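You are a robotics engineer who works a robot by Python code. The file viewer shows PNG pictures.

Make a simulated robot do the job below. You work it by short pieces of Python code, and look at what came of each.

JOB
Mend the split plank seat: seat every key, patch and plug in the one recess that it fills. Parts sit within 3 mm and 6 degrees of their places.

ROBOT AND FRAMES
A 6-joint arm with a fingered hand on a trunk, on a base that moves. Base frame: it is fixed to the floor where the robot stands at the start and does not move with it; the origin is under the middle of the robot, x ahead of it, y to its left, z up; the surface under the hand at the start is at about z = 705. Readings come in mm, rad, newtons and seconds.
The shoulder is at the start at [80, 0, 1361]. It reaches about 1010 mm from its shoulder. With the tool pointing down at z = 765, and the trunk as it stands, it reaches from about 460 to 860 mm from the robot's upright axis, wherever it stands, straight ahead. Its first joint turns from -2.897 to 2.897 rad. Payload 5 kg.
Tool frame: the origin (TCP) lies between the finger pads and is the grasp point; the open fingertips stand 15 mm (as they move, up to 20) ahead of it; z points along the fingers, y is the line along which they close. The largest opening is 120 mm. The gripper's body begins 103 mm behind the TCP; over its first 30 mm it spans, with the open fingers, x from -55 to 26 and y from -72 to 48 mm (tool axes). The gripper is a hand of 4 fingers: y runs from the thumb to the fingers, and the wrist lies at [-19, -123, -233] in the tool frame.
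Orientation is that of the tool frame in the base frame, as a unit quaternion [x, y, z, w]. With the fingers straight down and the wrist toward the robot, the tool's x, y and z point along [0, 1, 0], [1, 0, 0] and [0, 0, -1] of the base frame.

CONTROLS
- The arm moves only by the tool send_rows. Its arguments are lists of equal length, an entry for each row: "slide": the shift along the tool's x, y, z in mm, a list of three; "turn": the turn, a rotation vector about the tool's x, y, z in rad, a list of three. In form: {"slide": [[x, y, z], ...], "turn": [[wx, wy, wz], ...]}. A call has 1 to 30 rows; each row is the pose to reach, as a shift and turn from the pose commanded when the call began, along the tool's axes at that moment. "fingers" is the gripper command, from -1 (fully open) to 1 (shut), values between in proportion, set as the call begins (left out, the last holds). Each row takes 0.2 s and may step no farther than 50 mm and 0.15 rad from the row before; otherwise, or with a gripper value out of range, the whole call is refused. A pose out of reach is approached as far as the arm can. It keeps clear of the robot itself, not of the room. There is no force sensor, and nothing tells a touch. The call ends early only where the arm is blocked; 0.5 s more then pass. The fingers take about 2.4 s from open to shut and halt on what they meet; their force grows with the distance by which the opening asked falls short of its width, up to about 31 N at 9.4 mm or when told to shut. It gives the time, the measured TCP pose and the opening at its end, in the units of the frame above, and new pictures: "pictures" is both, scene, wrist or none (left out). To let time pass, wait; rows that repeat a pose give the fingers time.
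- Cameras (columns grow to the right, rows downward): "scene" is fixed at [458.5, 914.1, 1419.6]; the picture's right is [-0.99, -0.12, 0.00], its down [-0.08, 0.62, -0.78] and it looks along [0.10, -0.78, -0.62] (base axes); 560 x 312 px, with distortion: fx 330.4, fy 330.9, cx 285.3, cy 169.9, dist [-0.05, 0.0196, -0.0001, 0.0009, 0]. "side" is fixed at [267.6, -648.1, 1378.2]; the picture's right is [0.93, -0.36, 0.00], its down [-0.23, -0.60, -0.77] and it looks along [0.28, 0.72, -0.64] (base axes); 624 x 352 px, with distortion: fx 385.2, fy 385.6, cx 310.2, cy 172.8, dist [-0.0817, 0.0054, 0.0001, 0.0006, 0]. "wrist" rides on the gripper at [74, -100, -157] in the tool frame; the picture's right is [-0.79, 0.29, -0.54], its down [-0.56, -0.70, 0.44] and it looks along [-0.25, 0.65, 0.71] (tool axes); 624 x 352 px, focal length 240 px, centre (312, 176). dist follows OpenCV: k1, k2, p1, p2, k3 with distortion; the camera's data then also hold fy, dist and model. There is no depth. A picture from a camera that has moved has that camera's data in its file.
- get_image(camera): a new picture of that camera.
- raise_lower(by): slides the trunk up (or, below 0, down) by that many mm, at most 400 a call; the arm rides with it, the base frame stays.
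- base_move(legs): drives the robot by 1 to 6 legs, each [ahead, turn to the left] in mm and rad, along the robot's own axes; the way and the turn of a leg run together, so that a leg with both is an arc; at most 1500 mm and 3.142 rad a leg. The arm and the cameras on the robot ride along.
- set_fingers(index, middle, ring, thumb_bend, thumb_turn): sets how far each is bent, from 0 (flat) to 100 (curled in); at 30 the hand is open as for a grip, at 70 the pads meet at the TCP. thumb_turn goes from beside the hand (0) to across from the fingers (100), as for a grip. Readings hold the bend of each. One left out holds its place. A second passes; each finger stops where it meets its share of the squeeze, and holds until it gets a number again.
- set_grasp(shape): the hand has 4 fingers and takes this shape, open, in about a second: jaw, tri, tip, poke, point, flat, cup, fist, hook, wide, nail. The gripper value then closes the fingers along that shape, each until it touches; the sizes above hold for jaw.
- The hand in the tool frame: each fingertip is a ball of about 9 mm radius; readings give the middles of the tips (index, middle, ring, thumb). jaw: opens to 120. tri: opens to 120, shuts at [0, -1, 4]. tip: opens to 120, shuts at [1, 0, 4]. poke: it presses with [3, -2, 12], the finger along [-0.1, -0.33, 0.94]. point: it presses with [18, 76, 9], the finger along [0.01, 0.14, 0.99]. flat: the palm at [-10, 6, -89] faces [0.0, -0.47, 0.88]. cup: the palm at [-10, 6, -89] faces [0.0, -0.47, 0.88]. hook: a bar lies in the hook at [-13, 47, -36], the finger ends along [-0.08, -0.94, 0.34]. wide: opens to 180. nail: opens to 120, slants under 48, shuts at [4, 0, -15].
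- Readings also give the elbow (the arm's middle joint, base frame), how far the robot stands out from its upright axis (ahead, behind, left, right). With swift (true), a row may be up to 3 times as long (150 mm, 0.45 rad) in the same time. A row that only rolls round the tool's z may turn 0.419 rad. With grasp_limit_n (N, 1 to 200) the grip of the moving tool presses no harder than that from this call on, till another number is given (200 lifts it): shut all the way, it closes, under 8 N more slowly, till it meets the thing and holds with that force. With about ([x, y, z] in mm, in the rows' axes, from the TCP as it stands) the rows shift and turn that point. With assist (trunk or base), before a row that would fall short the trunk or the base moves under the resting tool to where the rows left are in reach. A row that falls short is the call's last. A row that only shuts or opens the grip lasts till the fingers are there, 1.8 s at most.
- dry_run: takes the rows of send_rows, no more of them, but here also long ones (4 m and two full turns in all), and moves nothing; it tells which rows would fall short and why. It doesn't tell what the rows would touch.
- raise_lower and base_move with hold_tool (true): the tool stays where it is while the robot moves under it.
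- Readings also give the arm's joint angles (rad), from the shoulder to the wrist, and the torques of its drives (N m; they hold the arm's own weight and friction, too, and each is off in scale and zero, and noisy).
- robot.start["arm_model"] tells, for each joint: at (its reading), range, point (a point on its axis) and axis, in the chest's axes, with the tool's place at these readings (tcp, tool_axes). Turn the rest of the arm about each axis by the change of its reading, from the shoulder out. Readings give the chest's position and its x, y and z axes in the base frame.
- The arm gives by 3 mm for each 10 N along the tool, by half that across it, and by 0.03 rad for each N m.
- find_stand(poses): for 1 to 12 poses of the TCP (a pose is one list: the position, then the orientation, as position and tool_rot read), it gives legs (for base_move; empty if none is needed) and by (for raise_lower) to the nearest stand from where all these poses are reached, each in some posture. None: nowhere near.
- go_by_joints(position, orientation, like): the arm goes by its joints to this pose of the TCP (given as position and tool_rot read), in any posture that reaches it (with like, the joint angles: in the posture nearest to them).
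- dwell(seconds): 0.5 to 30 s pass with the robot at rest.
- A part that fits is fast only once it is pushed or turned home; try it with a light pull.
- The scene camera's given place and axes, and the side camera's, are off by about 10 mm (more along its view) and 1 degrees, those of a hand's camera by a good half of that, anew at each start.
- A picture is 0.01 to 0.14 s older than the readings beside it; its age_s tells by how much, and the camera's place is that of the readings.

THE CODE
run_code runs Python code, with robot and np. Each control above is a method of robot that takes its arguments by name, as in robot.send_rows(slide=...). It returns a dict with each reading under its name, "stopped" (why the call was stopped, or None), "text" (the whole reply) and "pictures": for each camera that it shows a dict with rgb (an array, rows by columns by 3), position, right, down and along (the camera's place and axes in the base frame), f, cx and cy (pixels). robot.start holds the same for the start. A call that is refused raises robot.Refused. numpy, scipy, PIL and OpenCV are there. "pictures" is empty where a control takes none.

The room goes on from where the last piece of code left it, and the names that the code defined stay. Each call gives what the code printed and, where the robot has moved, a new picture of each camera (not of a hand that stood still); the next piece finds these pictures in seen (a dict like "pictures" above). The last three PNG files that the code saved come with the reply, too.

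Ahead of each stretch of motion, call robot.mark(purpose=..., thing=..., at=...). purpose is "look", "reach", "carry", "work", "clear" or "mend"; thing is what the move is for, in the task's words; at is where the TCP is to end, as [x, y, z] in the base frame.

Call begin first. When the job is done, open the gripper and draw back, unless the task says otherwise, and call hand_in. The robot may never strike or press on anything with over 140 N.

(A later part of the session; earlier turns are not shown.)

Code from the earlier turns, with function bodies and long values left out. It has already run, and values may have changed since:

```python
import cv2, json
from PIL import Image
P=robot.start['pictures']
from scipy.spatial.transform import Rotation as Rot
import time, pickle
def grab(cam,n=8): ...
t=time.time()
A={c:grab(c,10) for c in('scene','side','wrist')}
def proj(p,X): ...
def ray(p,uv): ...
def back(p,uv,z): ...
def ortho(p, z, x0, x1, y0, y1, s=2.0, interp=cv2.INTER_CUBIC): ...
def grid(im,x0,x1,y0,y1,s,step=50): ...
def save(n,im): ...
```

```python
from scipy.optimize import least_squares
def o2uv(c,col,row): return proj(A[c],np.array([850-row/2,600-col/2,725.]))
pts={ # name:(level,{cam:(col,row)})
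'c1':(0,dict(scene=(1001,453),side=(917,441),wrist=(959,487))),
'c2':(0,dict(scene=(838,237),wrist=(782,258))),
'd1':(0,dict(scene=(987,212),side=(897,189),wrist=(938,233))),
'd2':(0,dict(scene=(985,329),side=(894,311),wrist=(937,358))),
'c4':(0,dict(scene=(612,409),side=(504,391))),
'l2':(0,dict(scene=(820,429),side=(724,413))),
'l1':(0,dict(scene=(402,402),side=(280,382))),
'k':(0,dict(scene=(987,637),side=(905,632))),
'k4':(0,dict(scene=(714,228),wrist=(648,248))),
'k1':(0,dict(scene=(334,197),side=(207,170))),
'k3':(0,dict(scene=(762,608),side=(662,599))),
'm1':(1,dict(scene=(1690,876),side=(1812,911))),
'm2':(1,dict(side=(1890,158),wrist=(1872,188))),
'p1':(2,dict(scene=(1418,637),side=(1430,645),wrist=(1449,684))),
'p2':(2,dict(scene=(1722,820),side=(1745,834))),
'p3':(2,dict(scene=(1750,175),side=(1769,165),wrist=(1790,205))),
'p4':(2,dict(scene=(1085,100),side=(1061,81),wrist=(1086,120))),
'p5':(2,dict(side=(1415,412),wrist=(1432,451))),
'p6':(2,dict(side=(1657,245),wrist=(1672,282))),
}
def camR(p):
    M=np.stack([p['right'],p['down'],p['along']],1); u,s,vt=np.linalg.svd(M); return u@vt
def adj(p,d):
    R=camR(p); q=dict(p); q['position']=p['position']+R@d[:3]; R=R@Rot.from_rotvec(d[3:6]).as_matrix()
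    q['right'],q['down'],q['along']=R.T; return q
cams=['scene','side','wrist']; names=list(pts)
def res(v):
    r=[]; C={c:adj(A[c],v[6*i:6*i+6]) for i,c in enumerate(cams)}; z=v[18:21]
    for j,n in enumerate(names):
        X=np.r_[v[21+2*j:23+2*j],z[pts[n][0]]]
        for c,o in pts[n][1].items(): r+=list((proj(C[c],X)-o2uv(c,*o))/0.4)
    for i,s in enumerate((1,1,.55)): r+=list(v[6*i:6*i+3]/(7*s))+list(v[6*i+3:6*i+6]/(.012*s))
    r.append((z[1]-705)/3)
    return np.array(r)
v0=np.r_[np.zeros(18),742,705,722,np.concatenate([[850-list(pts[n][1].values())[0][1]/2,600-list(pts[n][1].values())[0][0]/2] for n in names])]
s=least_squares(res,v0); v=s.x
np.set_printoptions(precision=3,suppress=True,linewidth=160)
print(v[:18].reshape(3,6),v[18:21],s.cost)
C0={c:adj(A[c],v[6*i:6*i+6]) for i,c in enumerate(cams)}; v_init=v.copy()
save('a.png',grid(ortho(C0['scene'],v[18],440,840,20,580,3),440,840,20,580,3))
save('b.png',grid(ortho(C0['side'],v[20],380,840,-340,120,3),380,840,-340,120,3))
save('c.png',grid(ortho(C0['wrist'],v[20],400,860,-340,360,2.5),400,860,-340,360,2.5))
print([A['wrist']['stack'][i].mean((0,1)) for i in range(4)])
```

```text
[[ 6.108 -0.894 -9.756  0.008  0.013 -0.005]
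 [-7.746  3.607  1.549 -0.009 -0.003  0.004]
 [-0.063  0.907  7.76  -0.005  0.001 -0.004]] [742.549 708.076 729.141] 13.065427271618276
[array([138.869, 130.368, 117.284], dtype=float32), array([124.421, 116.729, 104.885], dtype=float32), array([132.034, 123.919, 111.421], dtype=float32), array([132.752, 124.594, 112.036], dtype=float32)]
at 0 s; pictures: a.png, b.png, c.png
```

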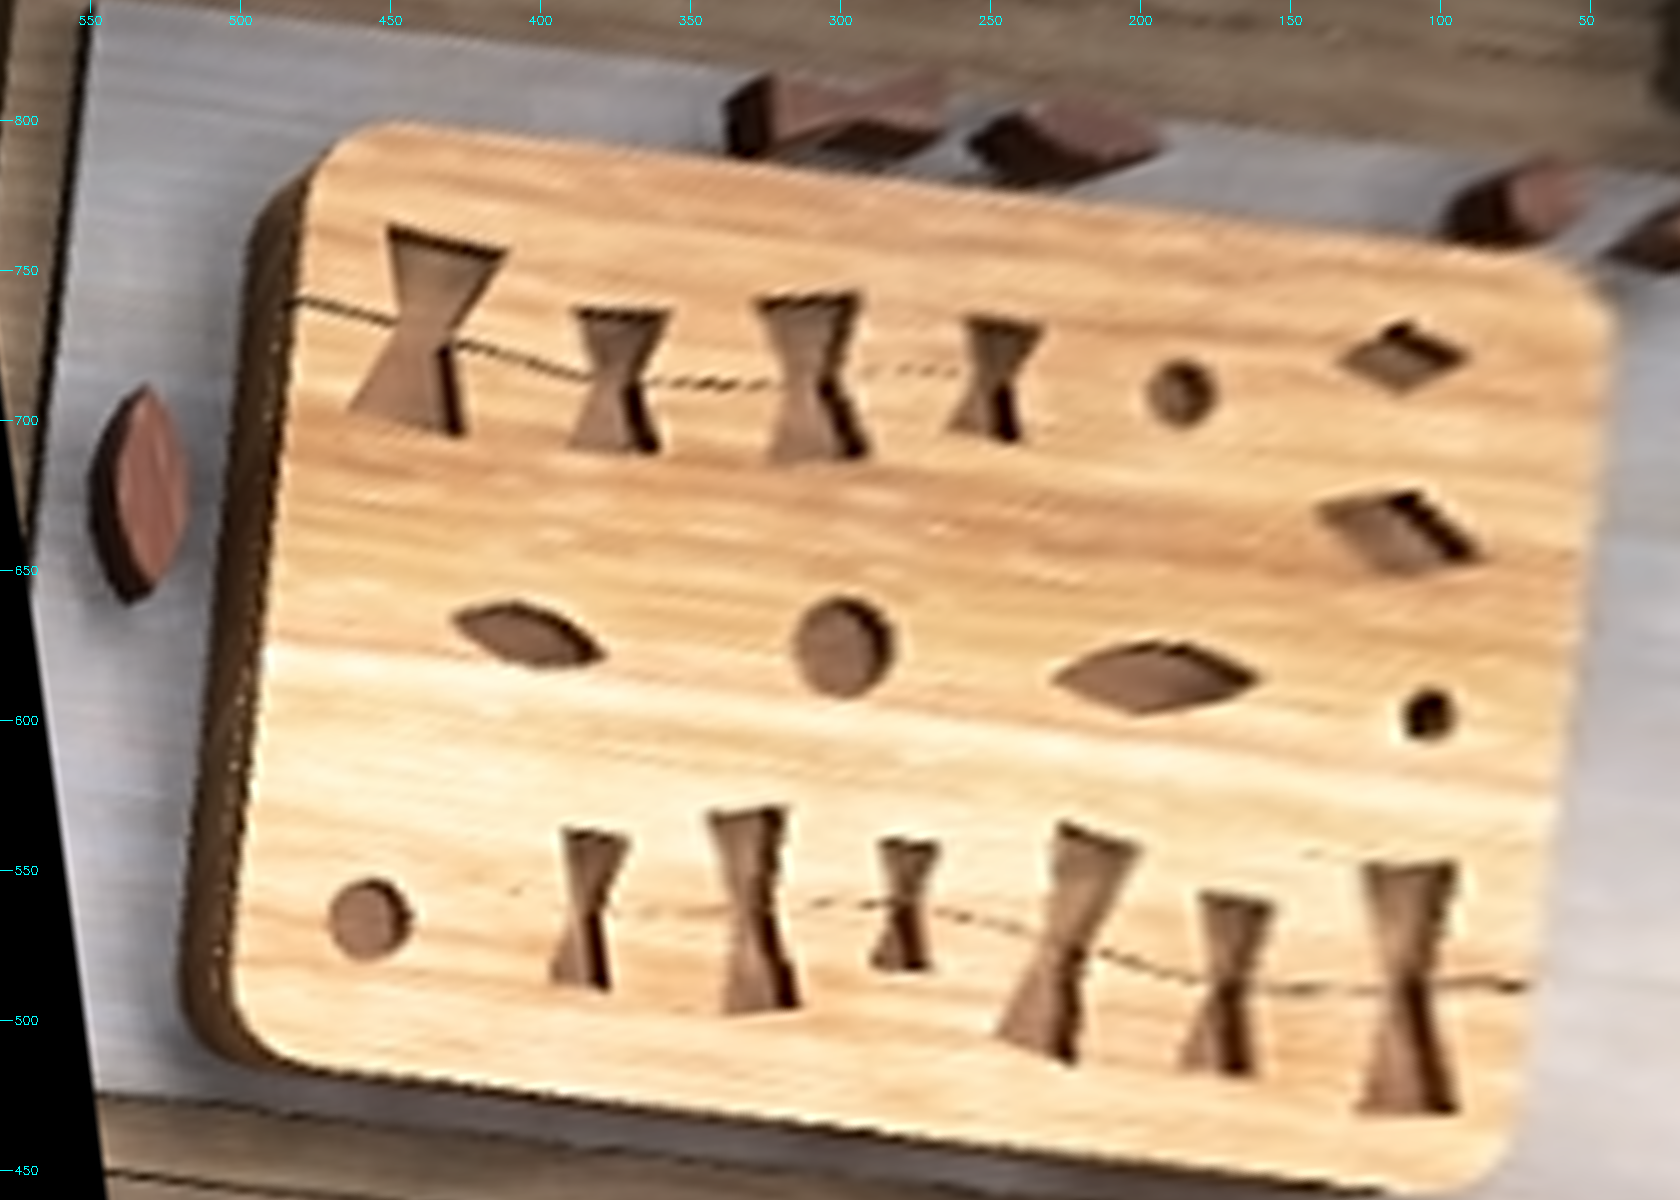

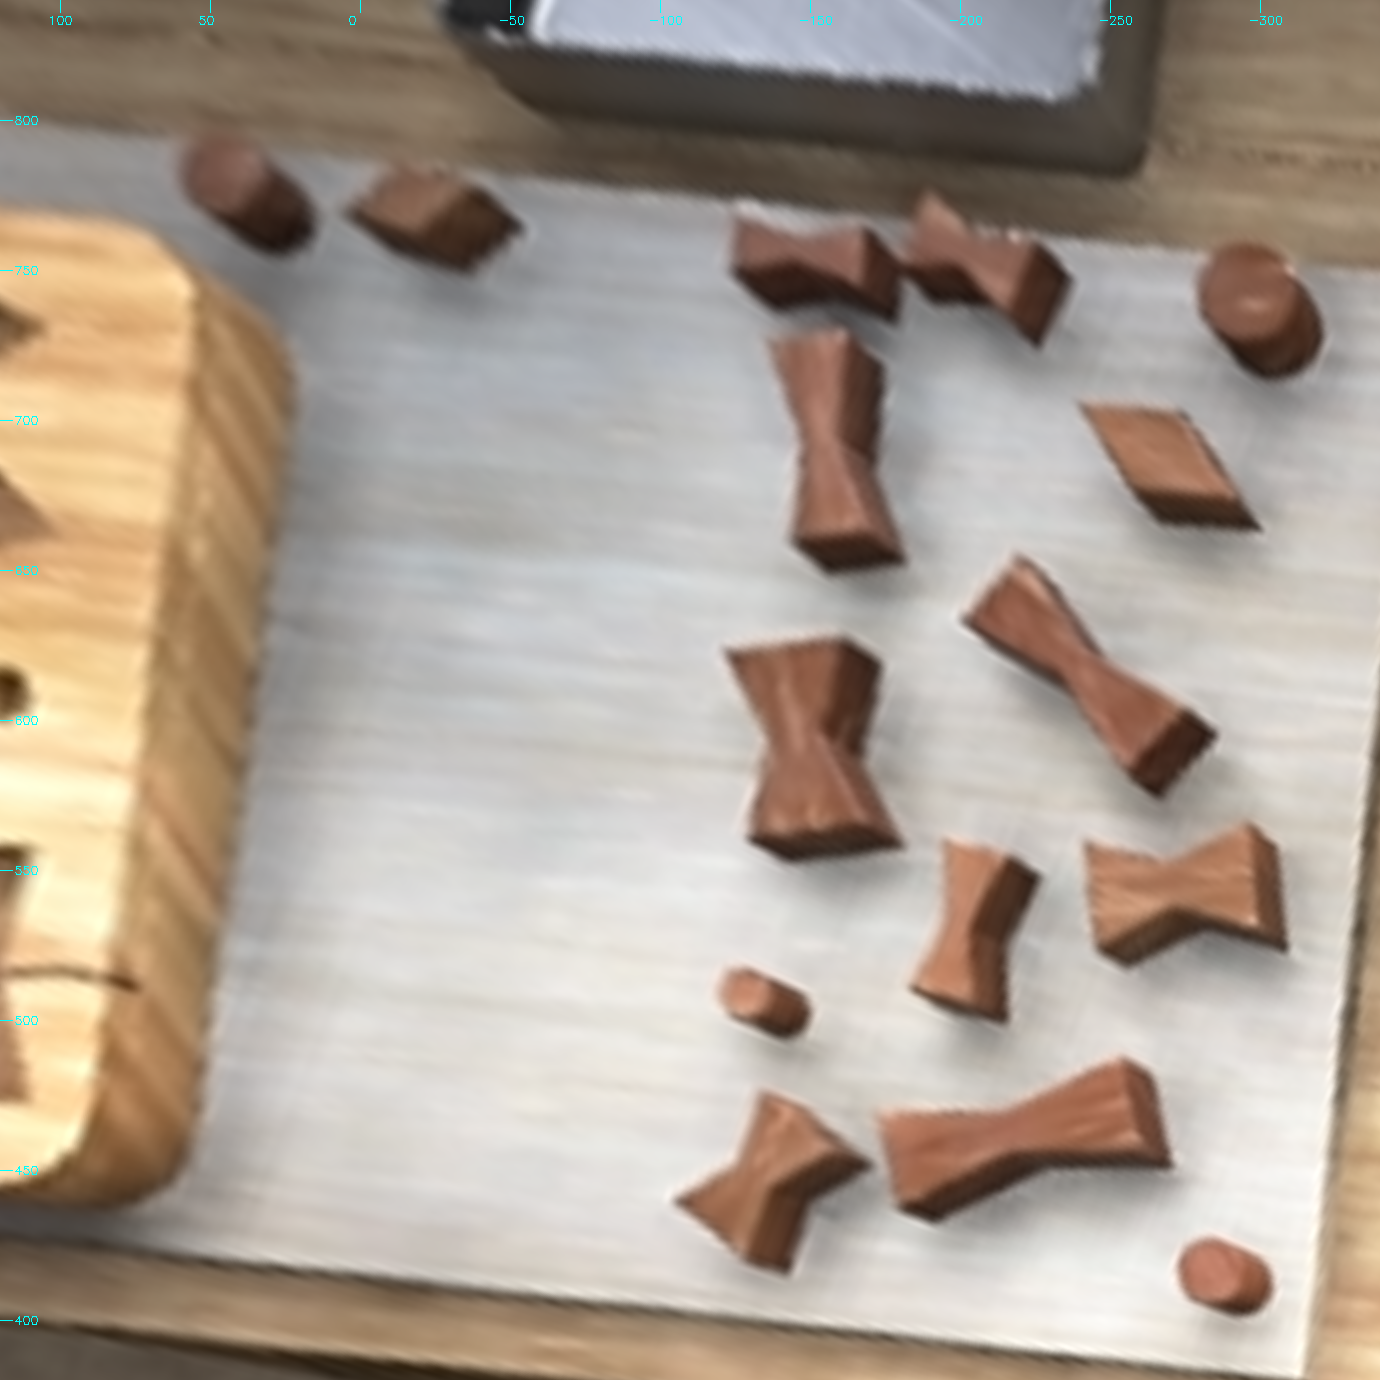

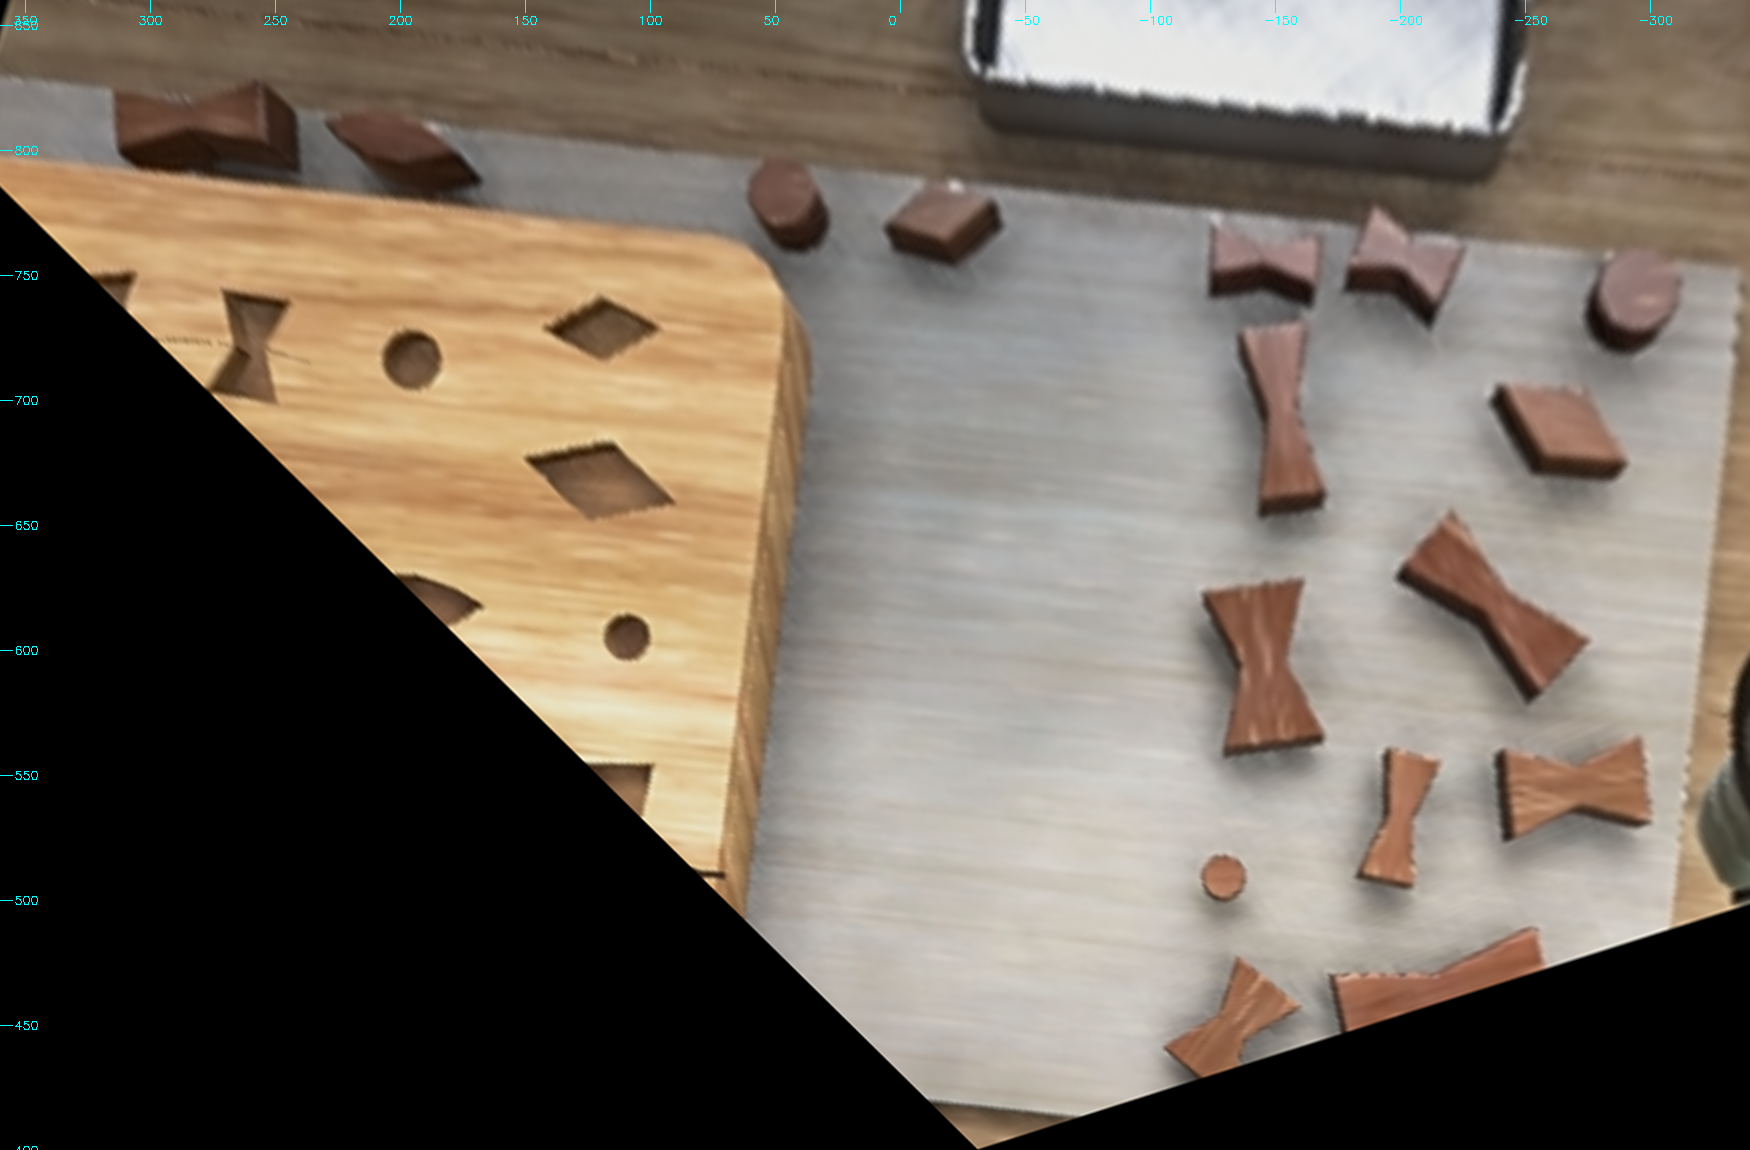

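```python
import os; print(os.cpu_count())
def fa(c,r): return np.array([840-r/3,580-c/3])
def fb(c,r): return np.array([840-r/3,120-c/3])
def fc(c,r): return np.array([860-r/2.5,360-c/2.5])
def key_from(f,cs):
    P=np.array([f(*c) for c in cs]); c=P.mean(0)
    a=(P[0]+P[1]-P[2]-P[3])/2; b=(P[1]+P[2]-P[0]-P[3])/2
    if np.linalg.norm(a)<np.linalg.norm(b): a,b=b,a
    L,W=np.linalg.norm(a),np.linalg.norm(b)
    return dict(kind='key',p=np.array([c[0],c[1],np.arctan2(a[1],a[0]),L,W,W*.42]))
def two(kind,f,a,b,W):
    a,b=f(*a),f(*b); d=b-a
    return dict(kind=kind,p=np.array([*(a+b)/2,np.arctan2(d[1],d[0]),np.linalg.norm(d),W,0]))
def circ(f,c,D): return dict(kind='circ',p=np.array([*f(*c),0,D,D,0]))
REC={'KD':key_from(fa,[(388,225),(510,248),(468,437),(348,412)]),
'KH':key_from(fa,[(572,308),(670,310),(664,455),(566,451)]),
'KG':key_from(fa,[(753,299),(862,291),(873,460),(766,466)]),
'KB':key_from(fa,[(964,315),(1045,324),(1026,443),(947,432)]),
'KF':key_from(fa,[(560,827),(631,835),(612,993),(548,985)]),
'KC':key_from(fa,[(706,812),(789,805),(803,1009),(722,1016)]),
'KA':key_from(fa,[(877,838),(942,840),(934,971),(868,969)]),
'KE':key_from(fa,[(1058,820),(1143,847),(1078,1067),(995,1037)]),
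'KJ':key_from(fa,[(1198,892),(1277,898),(1256,1078),(1178,1070)]),
'KI':key_from(fa,[(1362,863),(1458,862),(1459,1114),(1357,1114)]),
'D1':two('dia',fa,(1338,358),(1470,356),25),'D2':two('dia',fa,(1315,510),(1485,560),31),
'L1':two('lens',fa,(451,620),(608,656),20),'L2':two('lens',fa,(1052,680),(1263,679),24.5),
'C1':circ(fa,(1428,714),18),'C2':circ(fa,(1181,393),23),'C3':circ(fa,(371,919),28),'C4':circ(fa,(844,647),34)}
def fa2(c,r):
    X=np.r_[fa(c,r),v_init[18]]; return back(C0['scene'],proj(C0['scene'],X),v_init[20])[:2]
PART={'KA':key_from(fc,[(1213,214),(1323,225),(1316,280),(1211,268)]),
'KB':key_from(fc,[(1378,205),(1467,243),(1441,305),(1355,265)]),
'KC':key_from(fc,[(1240,328),(1308,323),(1327,490),(1261,497)]),
'KD':key_from(fc,[(1205,591),(1304,580),(1325,731),(1227,742)]),
'KE':key_from(fc,[(1452,510),(1590,640),(1537,693),(1402,563)]),
'KF':key_from(fc,[(1387,748),(1440,757),(1414,882),(1360,874)]),
'KG':key_from(fc,[(1504,750),(1642,738),(1651,818),(1511,831)]),
'KH':key_from(fc,[(1240,958),(1302,1005),(1230,1090),(1166,1046)]),
'KI':key_from(fb,[(877,1112),(1124,1057),(1143,1145),(895,1203)]),
'KJ':key_from(fc,[(110,88),(260,80),(265,135),(115,143)]),
'D2':two('dia',fc,(1500,383),(1627,460),30),'D1':two('dia',fc,(890,220),(1000,197),23),
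'L1':two('lens',fc,(328,122),(447,135),19),'L2':two('lens',fa2,(148,383),(153,590),23),
'C1':circ(fc,(1224,876),17),'C2':circ(fb,(1210,1268),22),'C3':circ(fc,(783,186),27),'C4':circ(fc,(1642,288),33)}
for k in REC: print(k,REC[k]['p'],PART[k]['p'])
def outline(kind,p):
    L,W,w=p[3:6]
    if kind=='key': V=np.array([[L/2,-W/2],[L/2,W/2],[0,w/2],[-L/2,W/2],[-L/2,-W/2],[0,-w/2]])
    elif kind=='dia': V=np.array([[L/2,0],[0,W/2],[-L/2,0],[0,-W/2]])
    elif kind=='circ':
        a=np.arange(24)*np.pi/12; V=L/2*np.stack([np.cos(a),np.sin(a)],1)
    else:
        R=(L*L/4+W*W/4)/W; a0=np.arcsin(L/2/R); a=np.linspace(a0,-a0,11)[:-1]
        U=np.stack([R*np.sin(a),R*np.cos(a)-(R-W/2)],1); V=np.r_[U,-U]
    c,s=np.cos(p[2]),np.sin(p[2])
    return V@np.array([[c,s],[-s,c]])+p[:2]
def at_z(V,z): return np.c_[V,np.full(len(V),z)]
def draw(cam,polys,scale=3,crop=None,img=None):
    im=np.clip(cam['rgb'] if img is None else img,0,255).astype(np.uint8)
    x0,y0,x1,y1=crop if crop else (0,0,im.shape[1],im.shape[0])
    im=cv2.resize(im[y0:y1,x0:x1],None,fx=scale,fy=scale,interpolation=cv2.INTER_CUBIC)
    for X,col in polys:
        if ((X-cam['position'])@cam['along']).min()<30: continue
        uv=(proj(cam,X)-[x0,y0]+.5)*scale-.5
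        if np.abs(uv).max()>1e4: continue
        cv2.polylines(im,[np.round(uv*16).astype(np.int32)],True,col,1,cv2.LINE_AA,4)
    return im
pl=[(at_z(outline(o['kind'],o['p']),v_init[18]),(0,255,0)) for o in REC.values()]+[(at_z(outline(o['kind'],o['p']),v_init[20]),(0,255,255)) for o in PART.values()]
save('a.png',draw(C0['scene'],pl,6,(150,110,350,312)));save('b.png',draw(C0['side'],pl,5,(250,70,500,320)));save('c.png',draw(C0['wrist'],pl,4,(0,0,330,352)))
```

```text
2
KD [729.833 437.167  -0.215  64.14   41.119  17.27 ] [ 595.6   -146.1      0.141   61.009   39.645   16.651]
KH [713.    374.     -0.042  48.042  32.682  13.726] [ 450.1   -133.8     -0.701   45.275   31.085   13.056]
KG [713.667 308.833   0.071  56.143  36.076  15.152] [ 546.3   -270.8     -1.481   55.824   32.359   13.591]
KB [713.833 248.167  -0.151  39.788  26.874  11.287] [ 758.2   -204.1     -1.99    38.319   26.294   11.044]
KF [536.667 384.083  -0.098  52.919  22.657   9.516] [ 533.9   -200.1     -0.208   51.307   21.668    9.101]
KC [536.5   328.333   0.073  68.184  27.433  11.522] [ 696.2   -153.6      0.118   67.675   26.907   11.301]
KA [538.5   278.25   -0.065  43.758  21.844   9.174] [ 761.3   -146.3     -1.677   43.245   21.874    9.187]
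KE [525.75  223.833  -0.285  75.893  29.568  12.418] [ 619.4   -238.1     -2.332   75.4     29.56    12.415]
KJ [511.833 170.917  -0.114  60.057  26.27   11.034] [815.4   285.     -1.518  60.085  22.091   9.278]
KI [510.583 110.333  -0.008  83.836  33.     13.86 ] [ 463.583 -216.583   -1.346   84.622   30.464   12.795]
D1 [721.    112.     -1.556  44.005  25.      0.   ] [776.6   -18.     -1.365  44.952  23.      0.   ]
D2 [661.667 113.333  -1.857  59.067  31.      0.   ] [ 691.4   -265.4     -2.116   59.408   30.       0.   ]
L1 [627.333 403.5    -1.796  53.692  20.      0.   ] [808.6   205.     -1.68   47.883  19.      0.   ]
L2 [613.5   194.167  -1.566  70.334  24.5     0.   ] [682.27  522.176  -3.117  70.373  23.      0.   ]
C1 [602. 104.   0.  18.  18.   0.] [ 509.6 -129.6    0.    17.    17.     0. ]
C2 [709.    186.333   0.     23.     23.      0.   ] [ 417.333 -283.333    0.      22.      22.       0.   ]
C3 [533.667 456.333   0.     28.     28.      0.   ] [785.6  46.8   0.   27.   27.    0. ]
C4 [624.333 298.667   0.     34.     34.      0.   ] [ 744.8 -296.8    0.    33.    33.     0. ]
at 0 s; pictures: a.png, b.png, c.png
```

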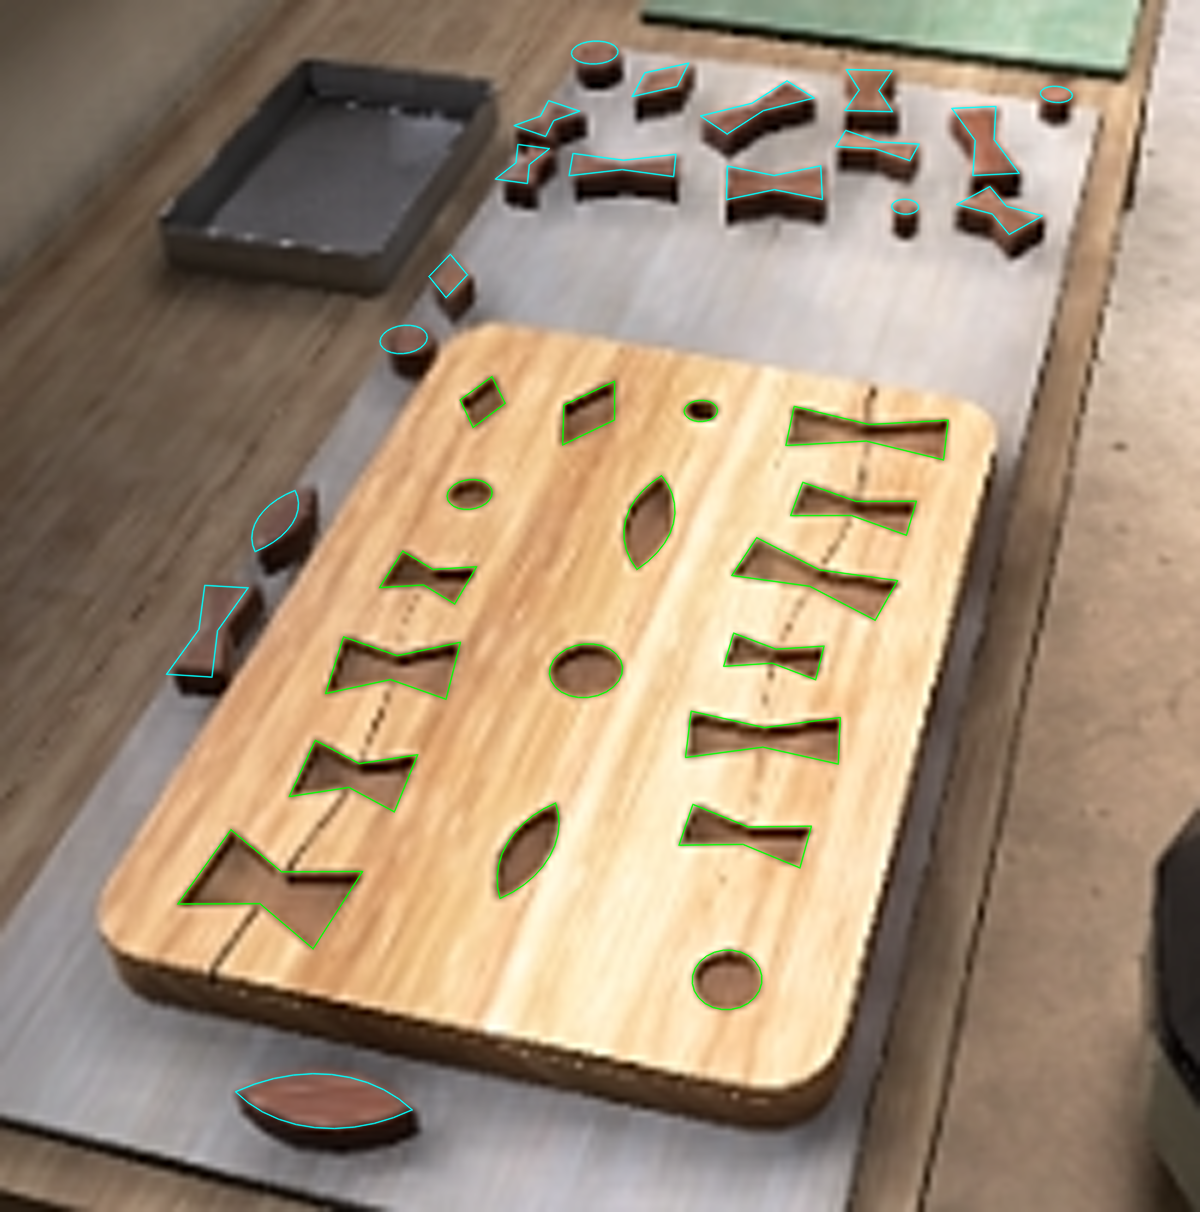

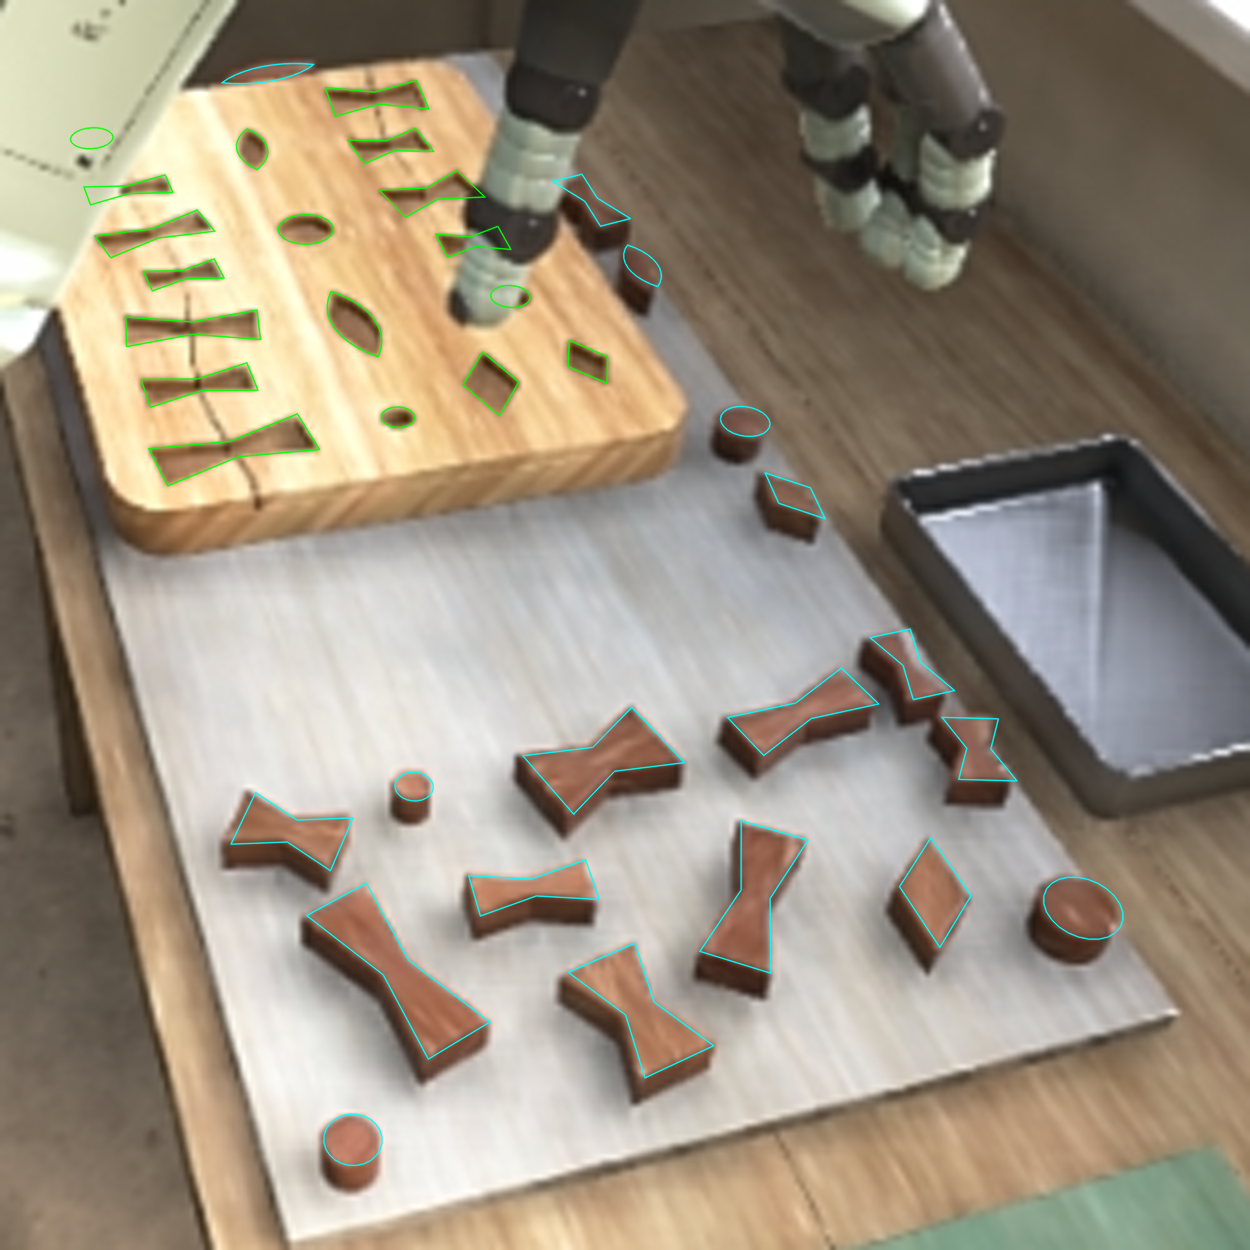

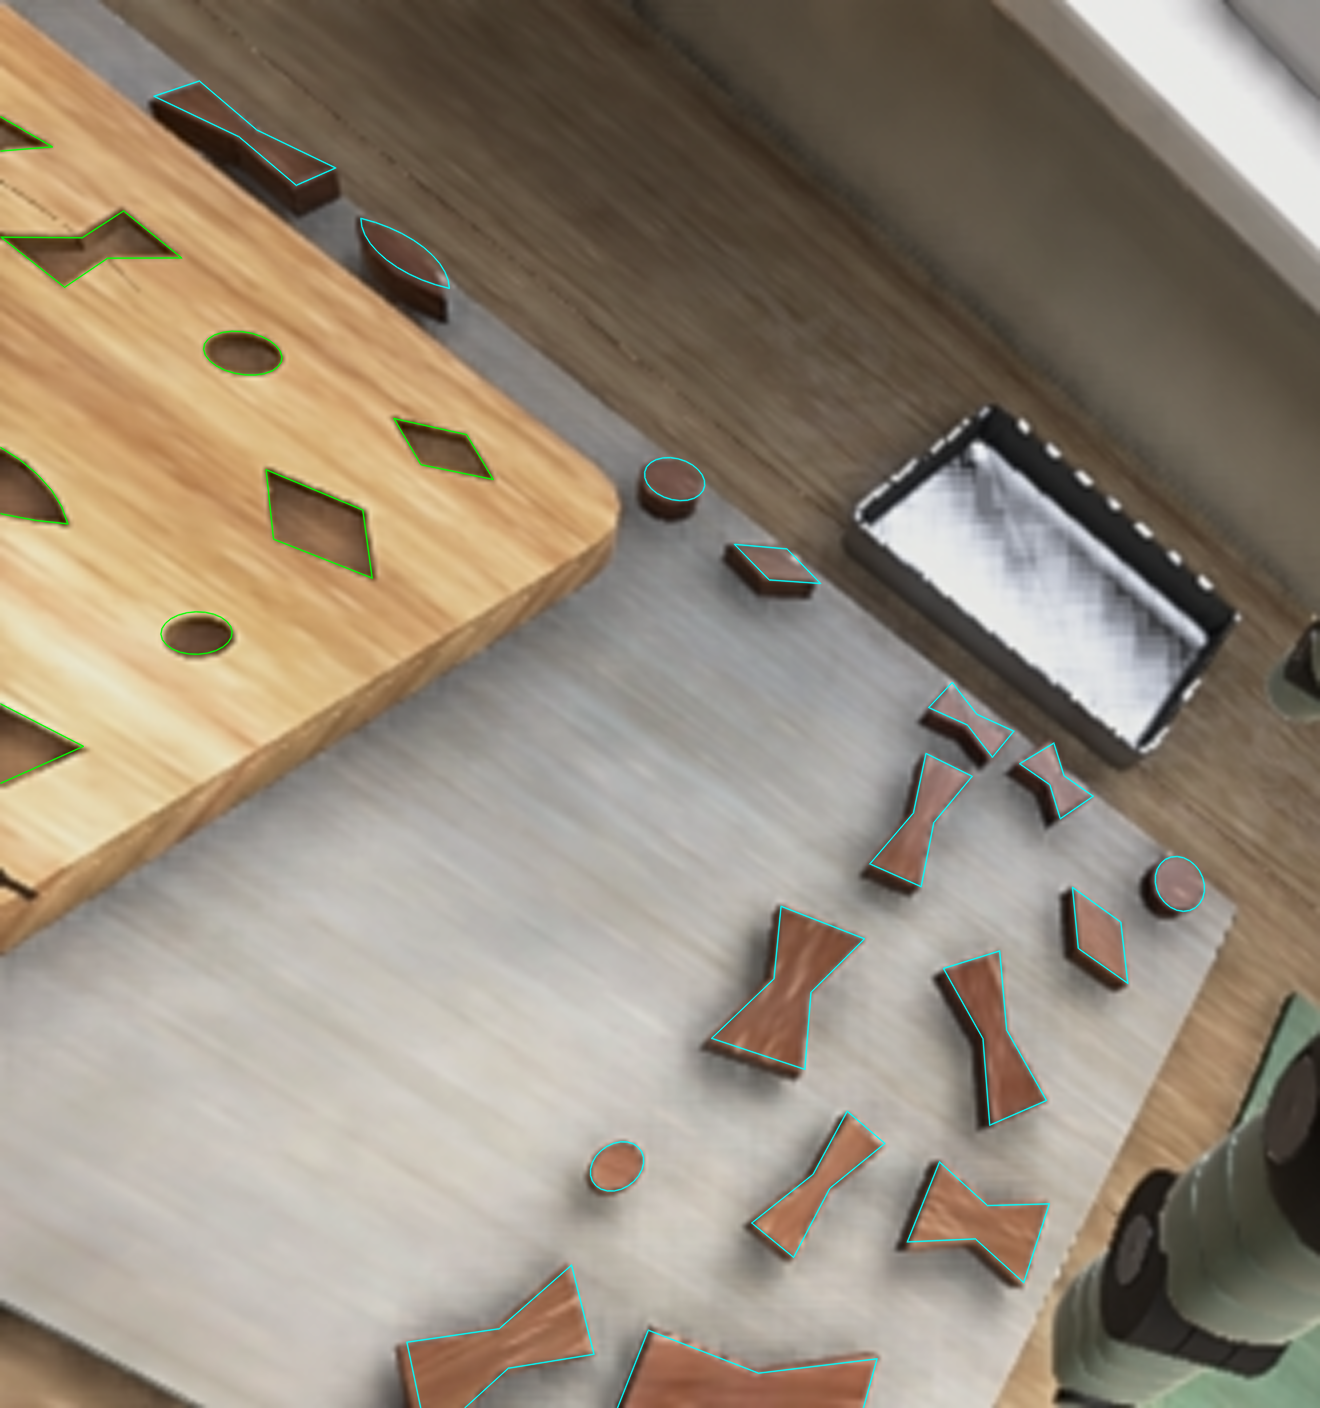

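```python
AM=robot.start['arm_model']; q_at=np.array(AM['at']); JP=np.array(AM['point']); JA=np.array(AM['axis']); JR=np.array(AM['range'])
JA[[0,1,3,4,5,6]]/=np.linalg.norm(JA[[0,1,3,4,5,6]],axis=1)[:,None]
T0p=np.array(AM['tcp']); T0R=np.array(AM['tool_axes']).T
IDX=[0,1,3,4,5,6]
def rod(a,t):
    K=np.array([[0,-a[2],a[1]],[a[2],0,-a[0]],[-a[1],a[0],0]]); return np.eye(3)+np.sin(t)*K+(1-np.cos(t))*K@K
def fk(q,full=False):
    R=np.eye(3);t=np.zeros(3);ps=[];ax=[]
    for i in IDX:
        ps.append(R@JP[i]+t); ax.append(R@JA[i])
        Ri=rod(JA[i],q[i]-q_at[i]); t=t+R@(JP[i]-Ri@JP[i]); R=R@Ri
    if full: return R@T0p+t,R@T0R,np.array(ps),np.array(ax)
    return R@T0p+t,R@T0R
def ik(p,R,q0,chest=np.array([0,-1,1361.]),it=40):
    q=np.array(q0,float)
    for k in range(it):
        pp,RR,ps,ax=fk(q,True); e=np.r_[(p-chest-pp)/300,Rot.from_matrix(R@RR.T).as_rotvec()]
        if np.abs(e).max()<1e-4: break
        J=np.r_[np.cross(ax,pp-ps).T/300,ax.T]
        d=np.linalg.solve(J.T@J+1e-4*np.eye(6),J.T@e); d*=min(1,.3/np.abs(d).max()); q[IDX]+=d
    marg=np.minimum(q-JR[:,0],JR[:,1]-q)[IDX].min()
    return q,np.abs(e).max(),marg
def Ryaw(a):
    # tool y (thumb to fingers) points along heading a, fingers down
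    y=np.array([np.cos(a),np.sin(a),0]); z=np.array([0,0,-1.]); return np.stack([np.cross(y,z),y,z],1)
def yawrange(p,cz):
    az=np.arctan2(p[1],p[0]); out=[]
    for sg in(-1,1):
        q=q_at.copy(); q[0]=-az; ok=None
        for d in np.arange(0,181,5):
            q,e,m=ik(p,Ryaw(az+sg*np.radians(d)),q,np.array([0,-1,cz]))
            if e>1e-3 or m<.03: break
            ok=np.degrees(az)+sg*d
        out.append(None if ok is None else round(ok))
    return out
for k in PART:
    print(k,np.round(PART[k]['p'][:2]),'close dir',round((np.degrees(PART[k]['p'][2])+180)%180-90),[yawrange(np.r_[PART[k]['p'][:2],725],cz) for cz in(1361,1260,1160)],'| rec',round((np.degrees(REC[k]['p'][2])+180)%180-90),[yawrange(np.r_[REC[k]['p'][:2],765],cz) for cz in(1361,1260,1160)])
```

```text
KA [ 761. -146.] close dir -6 [[-76, 34], [-101, 59], [-116, 74]] | rec 86 [[-88, 187], [-53, 122], [-28, 92]]
KB [ 758. -204.] close dir -24 [[-75, 20], [-100, 50], [-115, 65]] | rec 81 [[-61, 84], [-81, 104], [-81, 119]]
KC [ 696. -154.] close dir -83 [[-102, 58], [-132, 83], [-102, 108]] | rec -86 [[-109, 161], [-54, 131], [-29, 106]]
KD [ 596. -146.] close dir -82 [[-159, 111], [-109, 86], [-84, 56]] | rec 78 [[None, None], [-19, 71], [-34, 86]]
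KE [ 619. -238.] close dir -44 [[-136, 69], [-136, 104], [-101, 64]] | rec 74 [[-77, 148], [-52, 108], [-22, 83]]
KF [ 534. -200.] close dir 78 [[-151, 144], [-111, 69], [-86, 39]] | rec 84 [[-79, 141], [-54, 176], [-29, 116]]
KG [ 546. -271.] close dir 5 [[-171, 94], [-121, 74], [-96, 44]] | rec -86 [[-42, 78], [-67, 98], [-77, 113]]
KH [ 450. -134.] close dir 50 [[-122, 88], [-97, 58], [-72, 33]] | rec 88 [[-22, 68], [-47, 88], [-62, 103]]
KI [ 464. -217.] close dir 13 [[-140, 90], [-110, 55], [-85, 25]] | rec 90 [[-83, 117], [-58, 87], [-28, 57]]
KJ [815. 285.] close dir 3 [[None, None], [-16, 44], [-41, 64]] | rec 83 [[-77, 128], [-52, 98], [-22, 68]]
D2 [ 691. -265.] close dir -31 [[-101, 34], [-126, 59], [-141, 79]] | rec -16 [[-110, 115], [-85, 150], [-55, 90]]
D1 [777. -18.] close dir 12 [[-61, 44], [-86, 69], [-106, 84]] | rec 1 [[-86, 84], [-106, 109], [-71, 124]]
L1 [809. 205.] close dir -6 [[-1, 14], [-41, 54], [-61, 74]] | rec -13 [[-42, 98], [-67, 123], [-62, 138]]
L2 [682. 522.] close dir -89 [[None, None], [7, 57], [-18, 77]] | rec 0 [[-117, 143], [-67, 118], [-42, 88]]
C1 [ 510. -130.] close dir -90 [[-124, 106], [-99, 71], [-74, 41]] | rec -90 [[-105, 180], [-70, 100], [-45, 75]]
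C2 [ 417. -283.] close dir -90 [[-149, 81], [-119, 46], [-94, 16]] | rec -90 [[-75, 90], [-95, 115], [-70, 130]]
C3 [786.  47.] close dir -90 [[-52, 43], [-77, 68], [-97, 83]] | rec -90 [[-54, 126], [-74, 146], [-34, 151]]
C4 [ 745. -297.] close dir -90 [[-67, 3], [-97, 33], [-112, 48]] | rec -90 [[-79, 121], [-79, 146], [-44, 116]]
at 0 s; pictures: none, as the robot has not moved
```

```python
CMD={'p':np.array(robot.start['position'],float),'R':Rot.from_quat(robot.start['tool_rot']).as_matrix()}
LOG=[]; VIEWS=[]; LAST={'r':robot.start}
def rd(r,show=True):
    LAST['r']=r; d={k:v for k,v in r.items() if k not in('pictures','text')}; d['cmd_p']=CMD['p'].copy(); d['cmd_R']=CMD['R'].copy(); LOG.append(d)
    R=Rot.from_quat(r['tool_rot']).as_matrix()
    if show: print('t',r['clock'],'pos',r['position'],'err',np.round(np.array(r['position'])-CMD['p'],1),'rot err',np.round(Rot.from_matrix(R@CMD['R'].T).as_rotvec(),3),'w',r['width'],'stop',r['stopped'],'\n   tips',r['fingertips'],'q',r['joint angles'],'chest',r['chest position'])
    return r
def rows_of(poses):
    sl=[(CMD['R'].T@(p-CMD['p'])).tolist() for p,R in poses]; tu=[Rot.from_matrix(CMD['R'].T@R).as_rotvec().tolist() for p,R in poses]
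    return sl,tu
def send(poses,show=True,**kw):
    sl,tu=rows_of(poses); r=robot.send_rows(slide=sl,turn=tu,**kw)
    CMD['p'],CMD['R']=np.array(poses[-1][0],float),poses[-1][1].copy()
    if r['stopped']: print('STOPPED',r['text'])
    return rd(r,show)
def line(p1,R1=None,n=None,v=40,w=.13,p0=None,R0=None):
    p0=CMD['p'] if p0 is None else p0; R0=CMD['R'] if R0 is None else R0; R1=R0 if R1 is None else R1
    p1=np.array(p1,float); rv=Rot.from_matrix(R0.T@R1).as_rotvec()
    if n is None: n=max(1,int(np.ceil(max(np.linalg.norm(p1-p0)/v,np.linalg.norm(rv)/w)))); n=n+1 if n>2 else n
    st=np.ones(n); 
    if n>2: st[0]=st[-1]=.5
    s=np.cumsum(st)/st.sum()
    return [(p0+(p1-p0)*t,R0@Rot.from_rotvec(rv*t).as_matrix()) for t in s]
def view(tag,cam='wrist',n=4):
    q=grab(cam,n); st=q.pop('stack'); m=st.mean((1,2,3),keepdims=True); q['rgb']=(st*m.mean()/m).mean(0); q['tag']=tag; q['cam']=cam; q['log']=LOG[-1] if LOG else None
    VIEWS.append(q); return q
for c in A:
    q=dict(A[c]); q.pop('stack'); q['tag']='start'; q['cam']=c; q['log']={k:v for k,v in robot.start.items() if k not in('pictures','text')}; VIEWS.append(q)
robot.mark(purpose='reach',thing='slim butterfly key',at=[534,-200,728])
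rd(robot.set_grasp(shape='tip'))
rd_=send(line([552,-198,930],Ryaw(np.radians(32))),fingers=0.0)
q=view('in1'); print(LAST['r']['text'])
save('a.png',draw(q,[],3))
```

```text
t 0.9 pos [562.4, -196.8, 1046.0] err [-0.1  0.   0.2] rot err [0. 0. 0.] w 116.1 stop None 
   tips [[0.3, 64.0, 5.0], [-11.7, -4.3, -50.3], [-33.0, -7.6, -63.1], [0.1, -70.1, 2.0]] q [0.543, 0.442, 0.0, 2.152, 0.347, -1.997, -0.3] chest [-0.6, -1.4, 1361.2]
t 2.6 pos [551.6, -197.4, 930.9] err [-0.4  0.6  0.9] rot err [-0.004 -0.003 -0.003] w 58.5 stop None 
   tips [[0.2, 38.3, 5.1], [-12.1, -2.8, -56.7], [-32.9, -8.1, -64.7], [0.1, -40.2, 4.2]] q [0.639, 0.346, 0.0, 1.868, 0.627, -1.874, -0.899] chest [-0.6, -1.4, 1361.2]
clock: 2.6
position: [551.6, -197.4, 930.9]
tool_rot: [0.486, 0.874, -0.001, 0.002]
width: 58.5
shape: tip
bend: [50.0, 93.0, 95.0, 50.0, 100.0]
fingertips: [[0.2, 38.3, 5.1], [-12.1, -2.8, -56.7], [-32.9, -8.1, -64.7], [0.1, -40.2, 4.2]]
joint angles: [0.639, 0.346, 0.0, 1.868, 0.627, -1.874, -0.899]
joint torques: [0.35, 20.53, 0.65, 8.53, 1.1, 0.73, 0.18]
elbow: [222.0, -103.8, 991.5]
joints allow a turn about the tool's z of: [2.094, -0.349]
trunk travel left (down, up): [-640.0, 200.0]
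robot x, y, heading: [0.3, -0.6, -0.002]
stands out: [617.0, 296.0, 338.0, 341.0]
chest position: [-0.6, -1.4, 1361.2]
chest axes: [[1.0, 0.0, 0.0], [0.0, 1.0, 0.0001], [0.0, -0.0001, 1.0]]
at 3 s; pictures: scene, wrist, side, a.png
```

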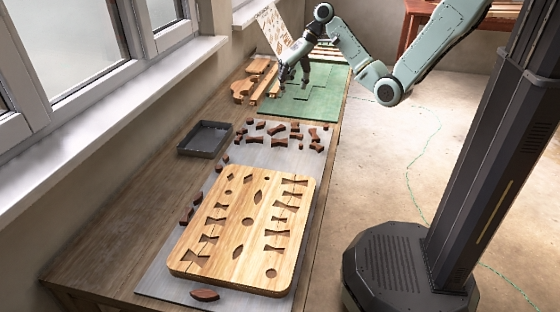

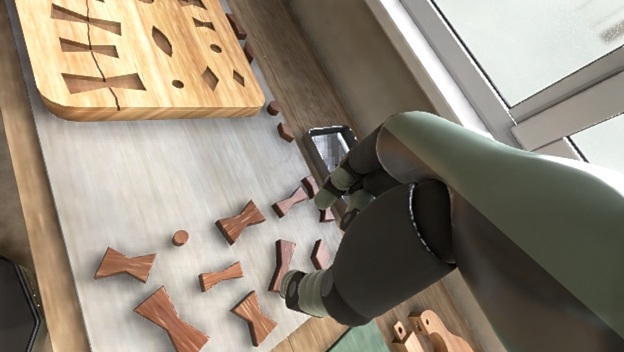

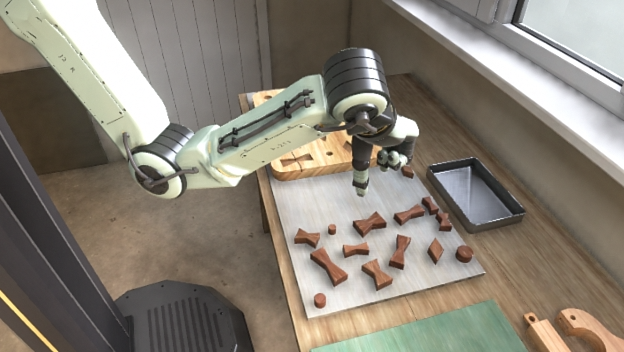

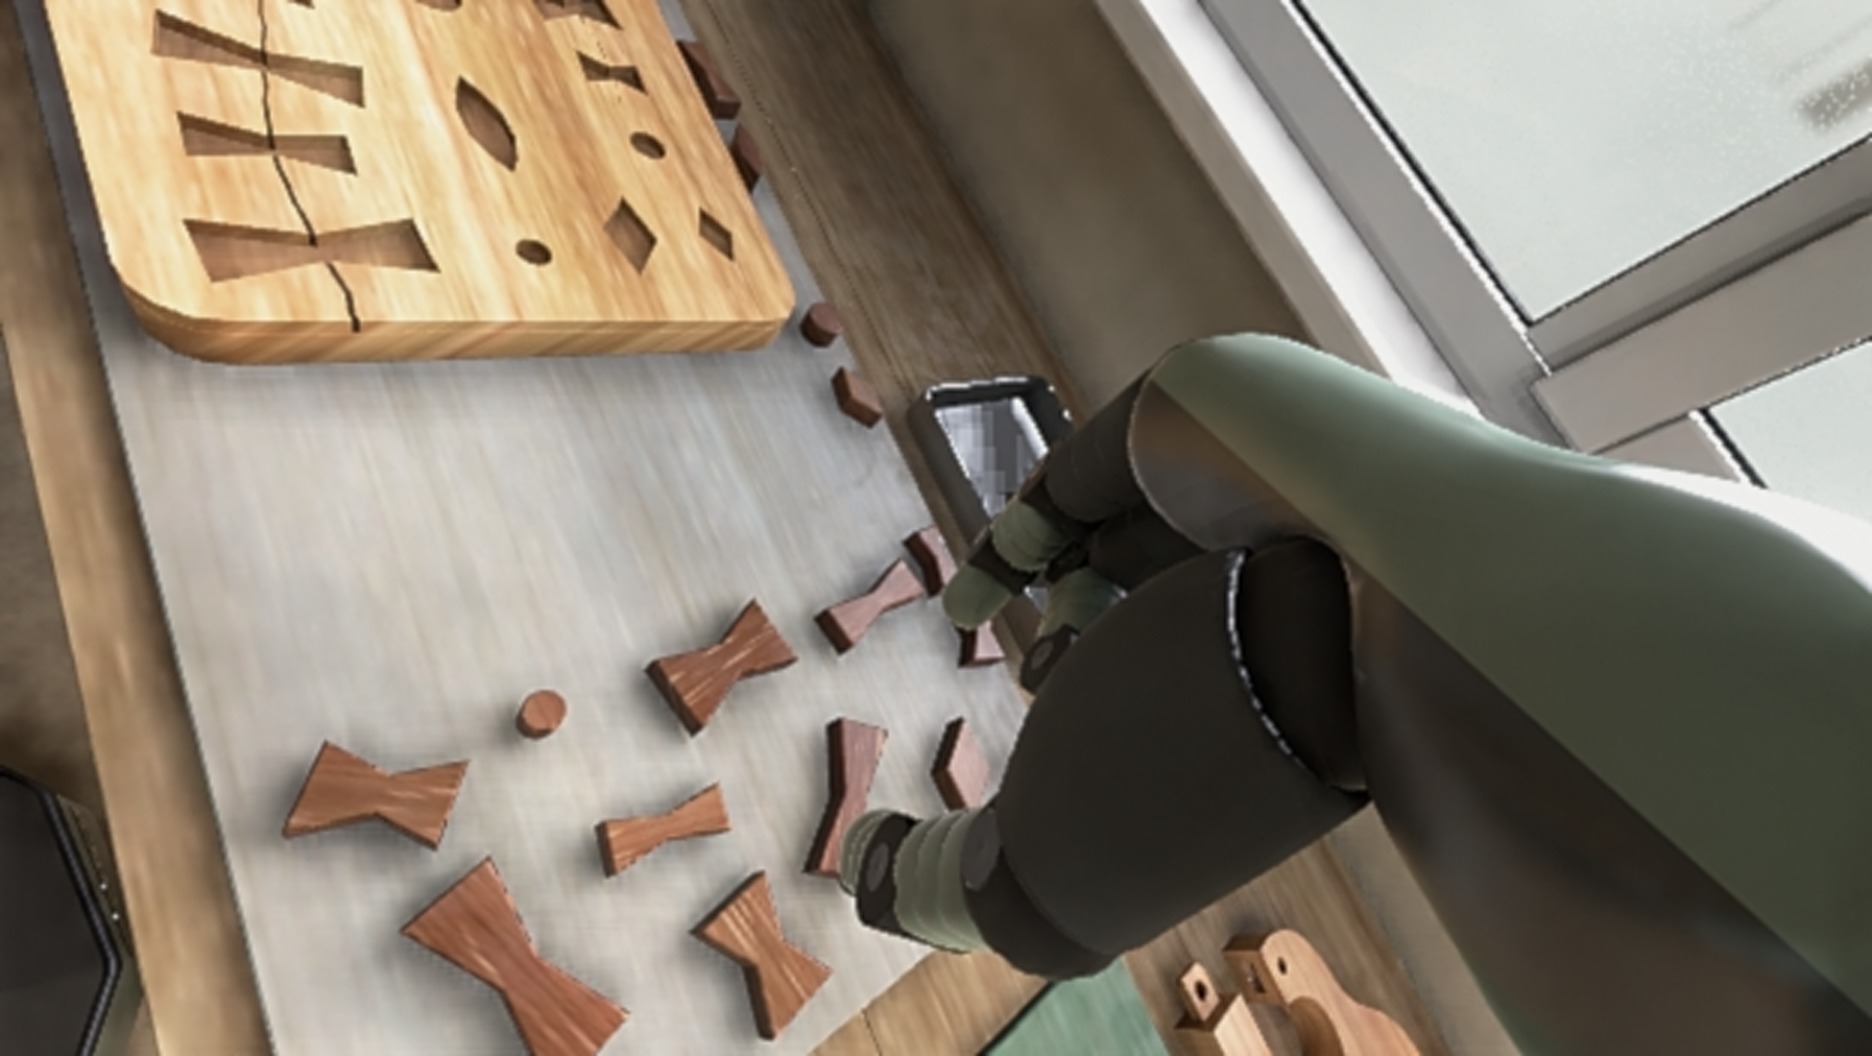

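```python
def check(poses,cz=None):
    q=np.array(LAST['r']['joint angles']); ch=np.array(LAST['r']['chest position'],float); 
    if cz: ch[2]=cz
    ms=[];dq=0
    for p,R in poses:
        q2,e,m=ik(p,R,q,ch); dq=max(dq,np.abs(q2-q).max()); q=q2; ms.append(m if e<1e-3 else -9)
    return round(min(ms),3),round(dq,2),q.round(2)
P1=line([542,-199,835],Ryaw(np.radians(58)))
P2=line([534,-200,765],Ryaw(np.radians(78)),p0=P1[-1][0],R0=P1[-1][1])
print(check(P1+P2))
sl,tu=rows_of(P1+P2); print(robot.dry_run(slide=sl,turn=tu)['text'])
```

```text
(np.float64(0.121), np.float64(0.14), array([ 0.62,  0.45,  0.  ,  1.2 ,  0.62, -1.88, -1.86]))
every row is in reach
fingertips at the last pose, as now bent (base frame): [[542.0, -164.0, 761.0], [545.0, -207.0, 822.0], [564.0, -215.0, 831.0], [525.0, -240.0, 762.0]]
at 3 s; pictures: scene, wrist, side
```

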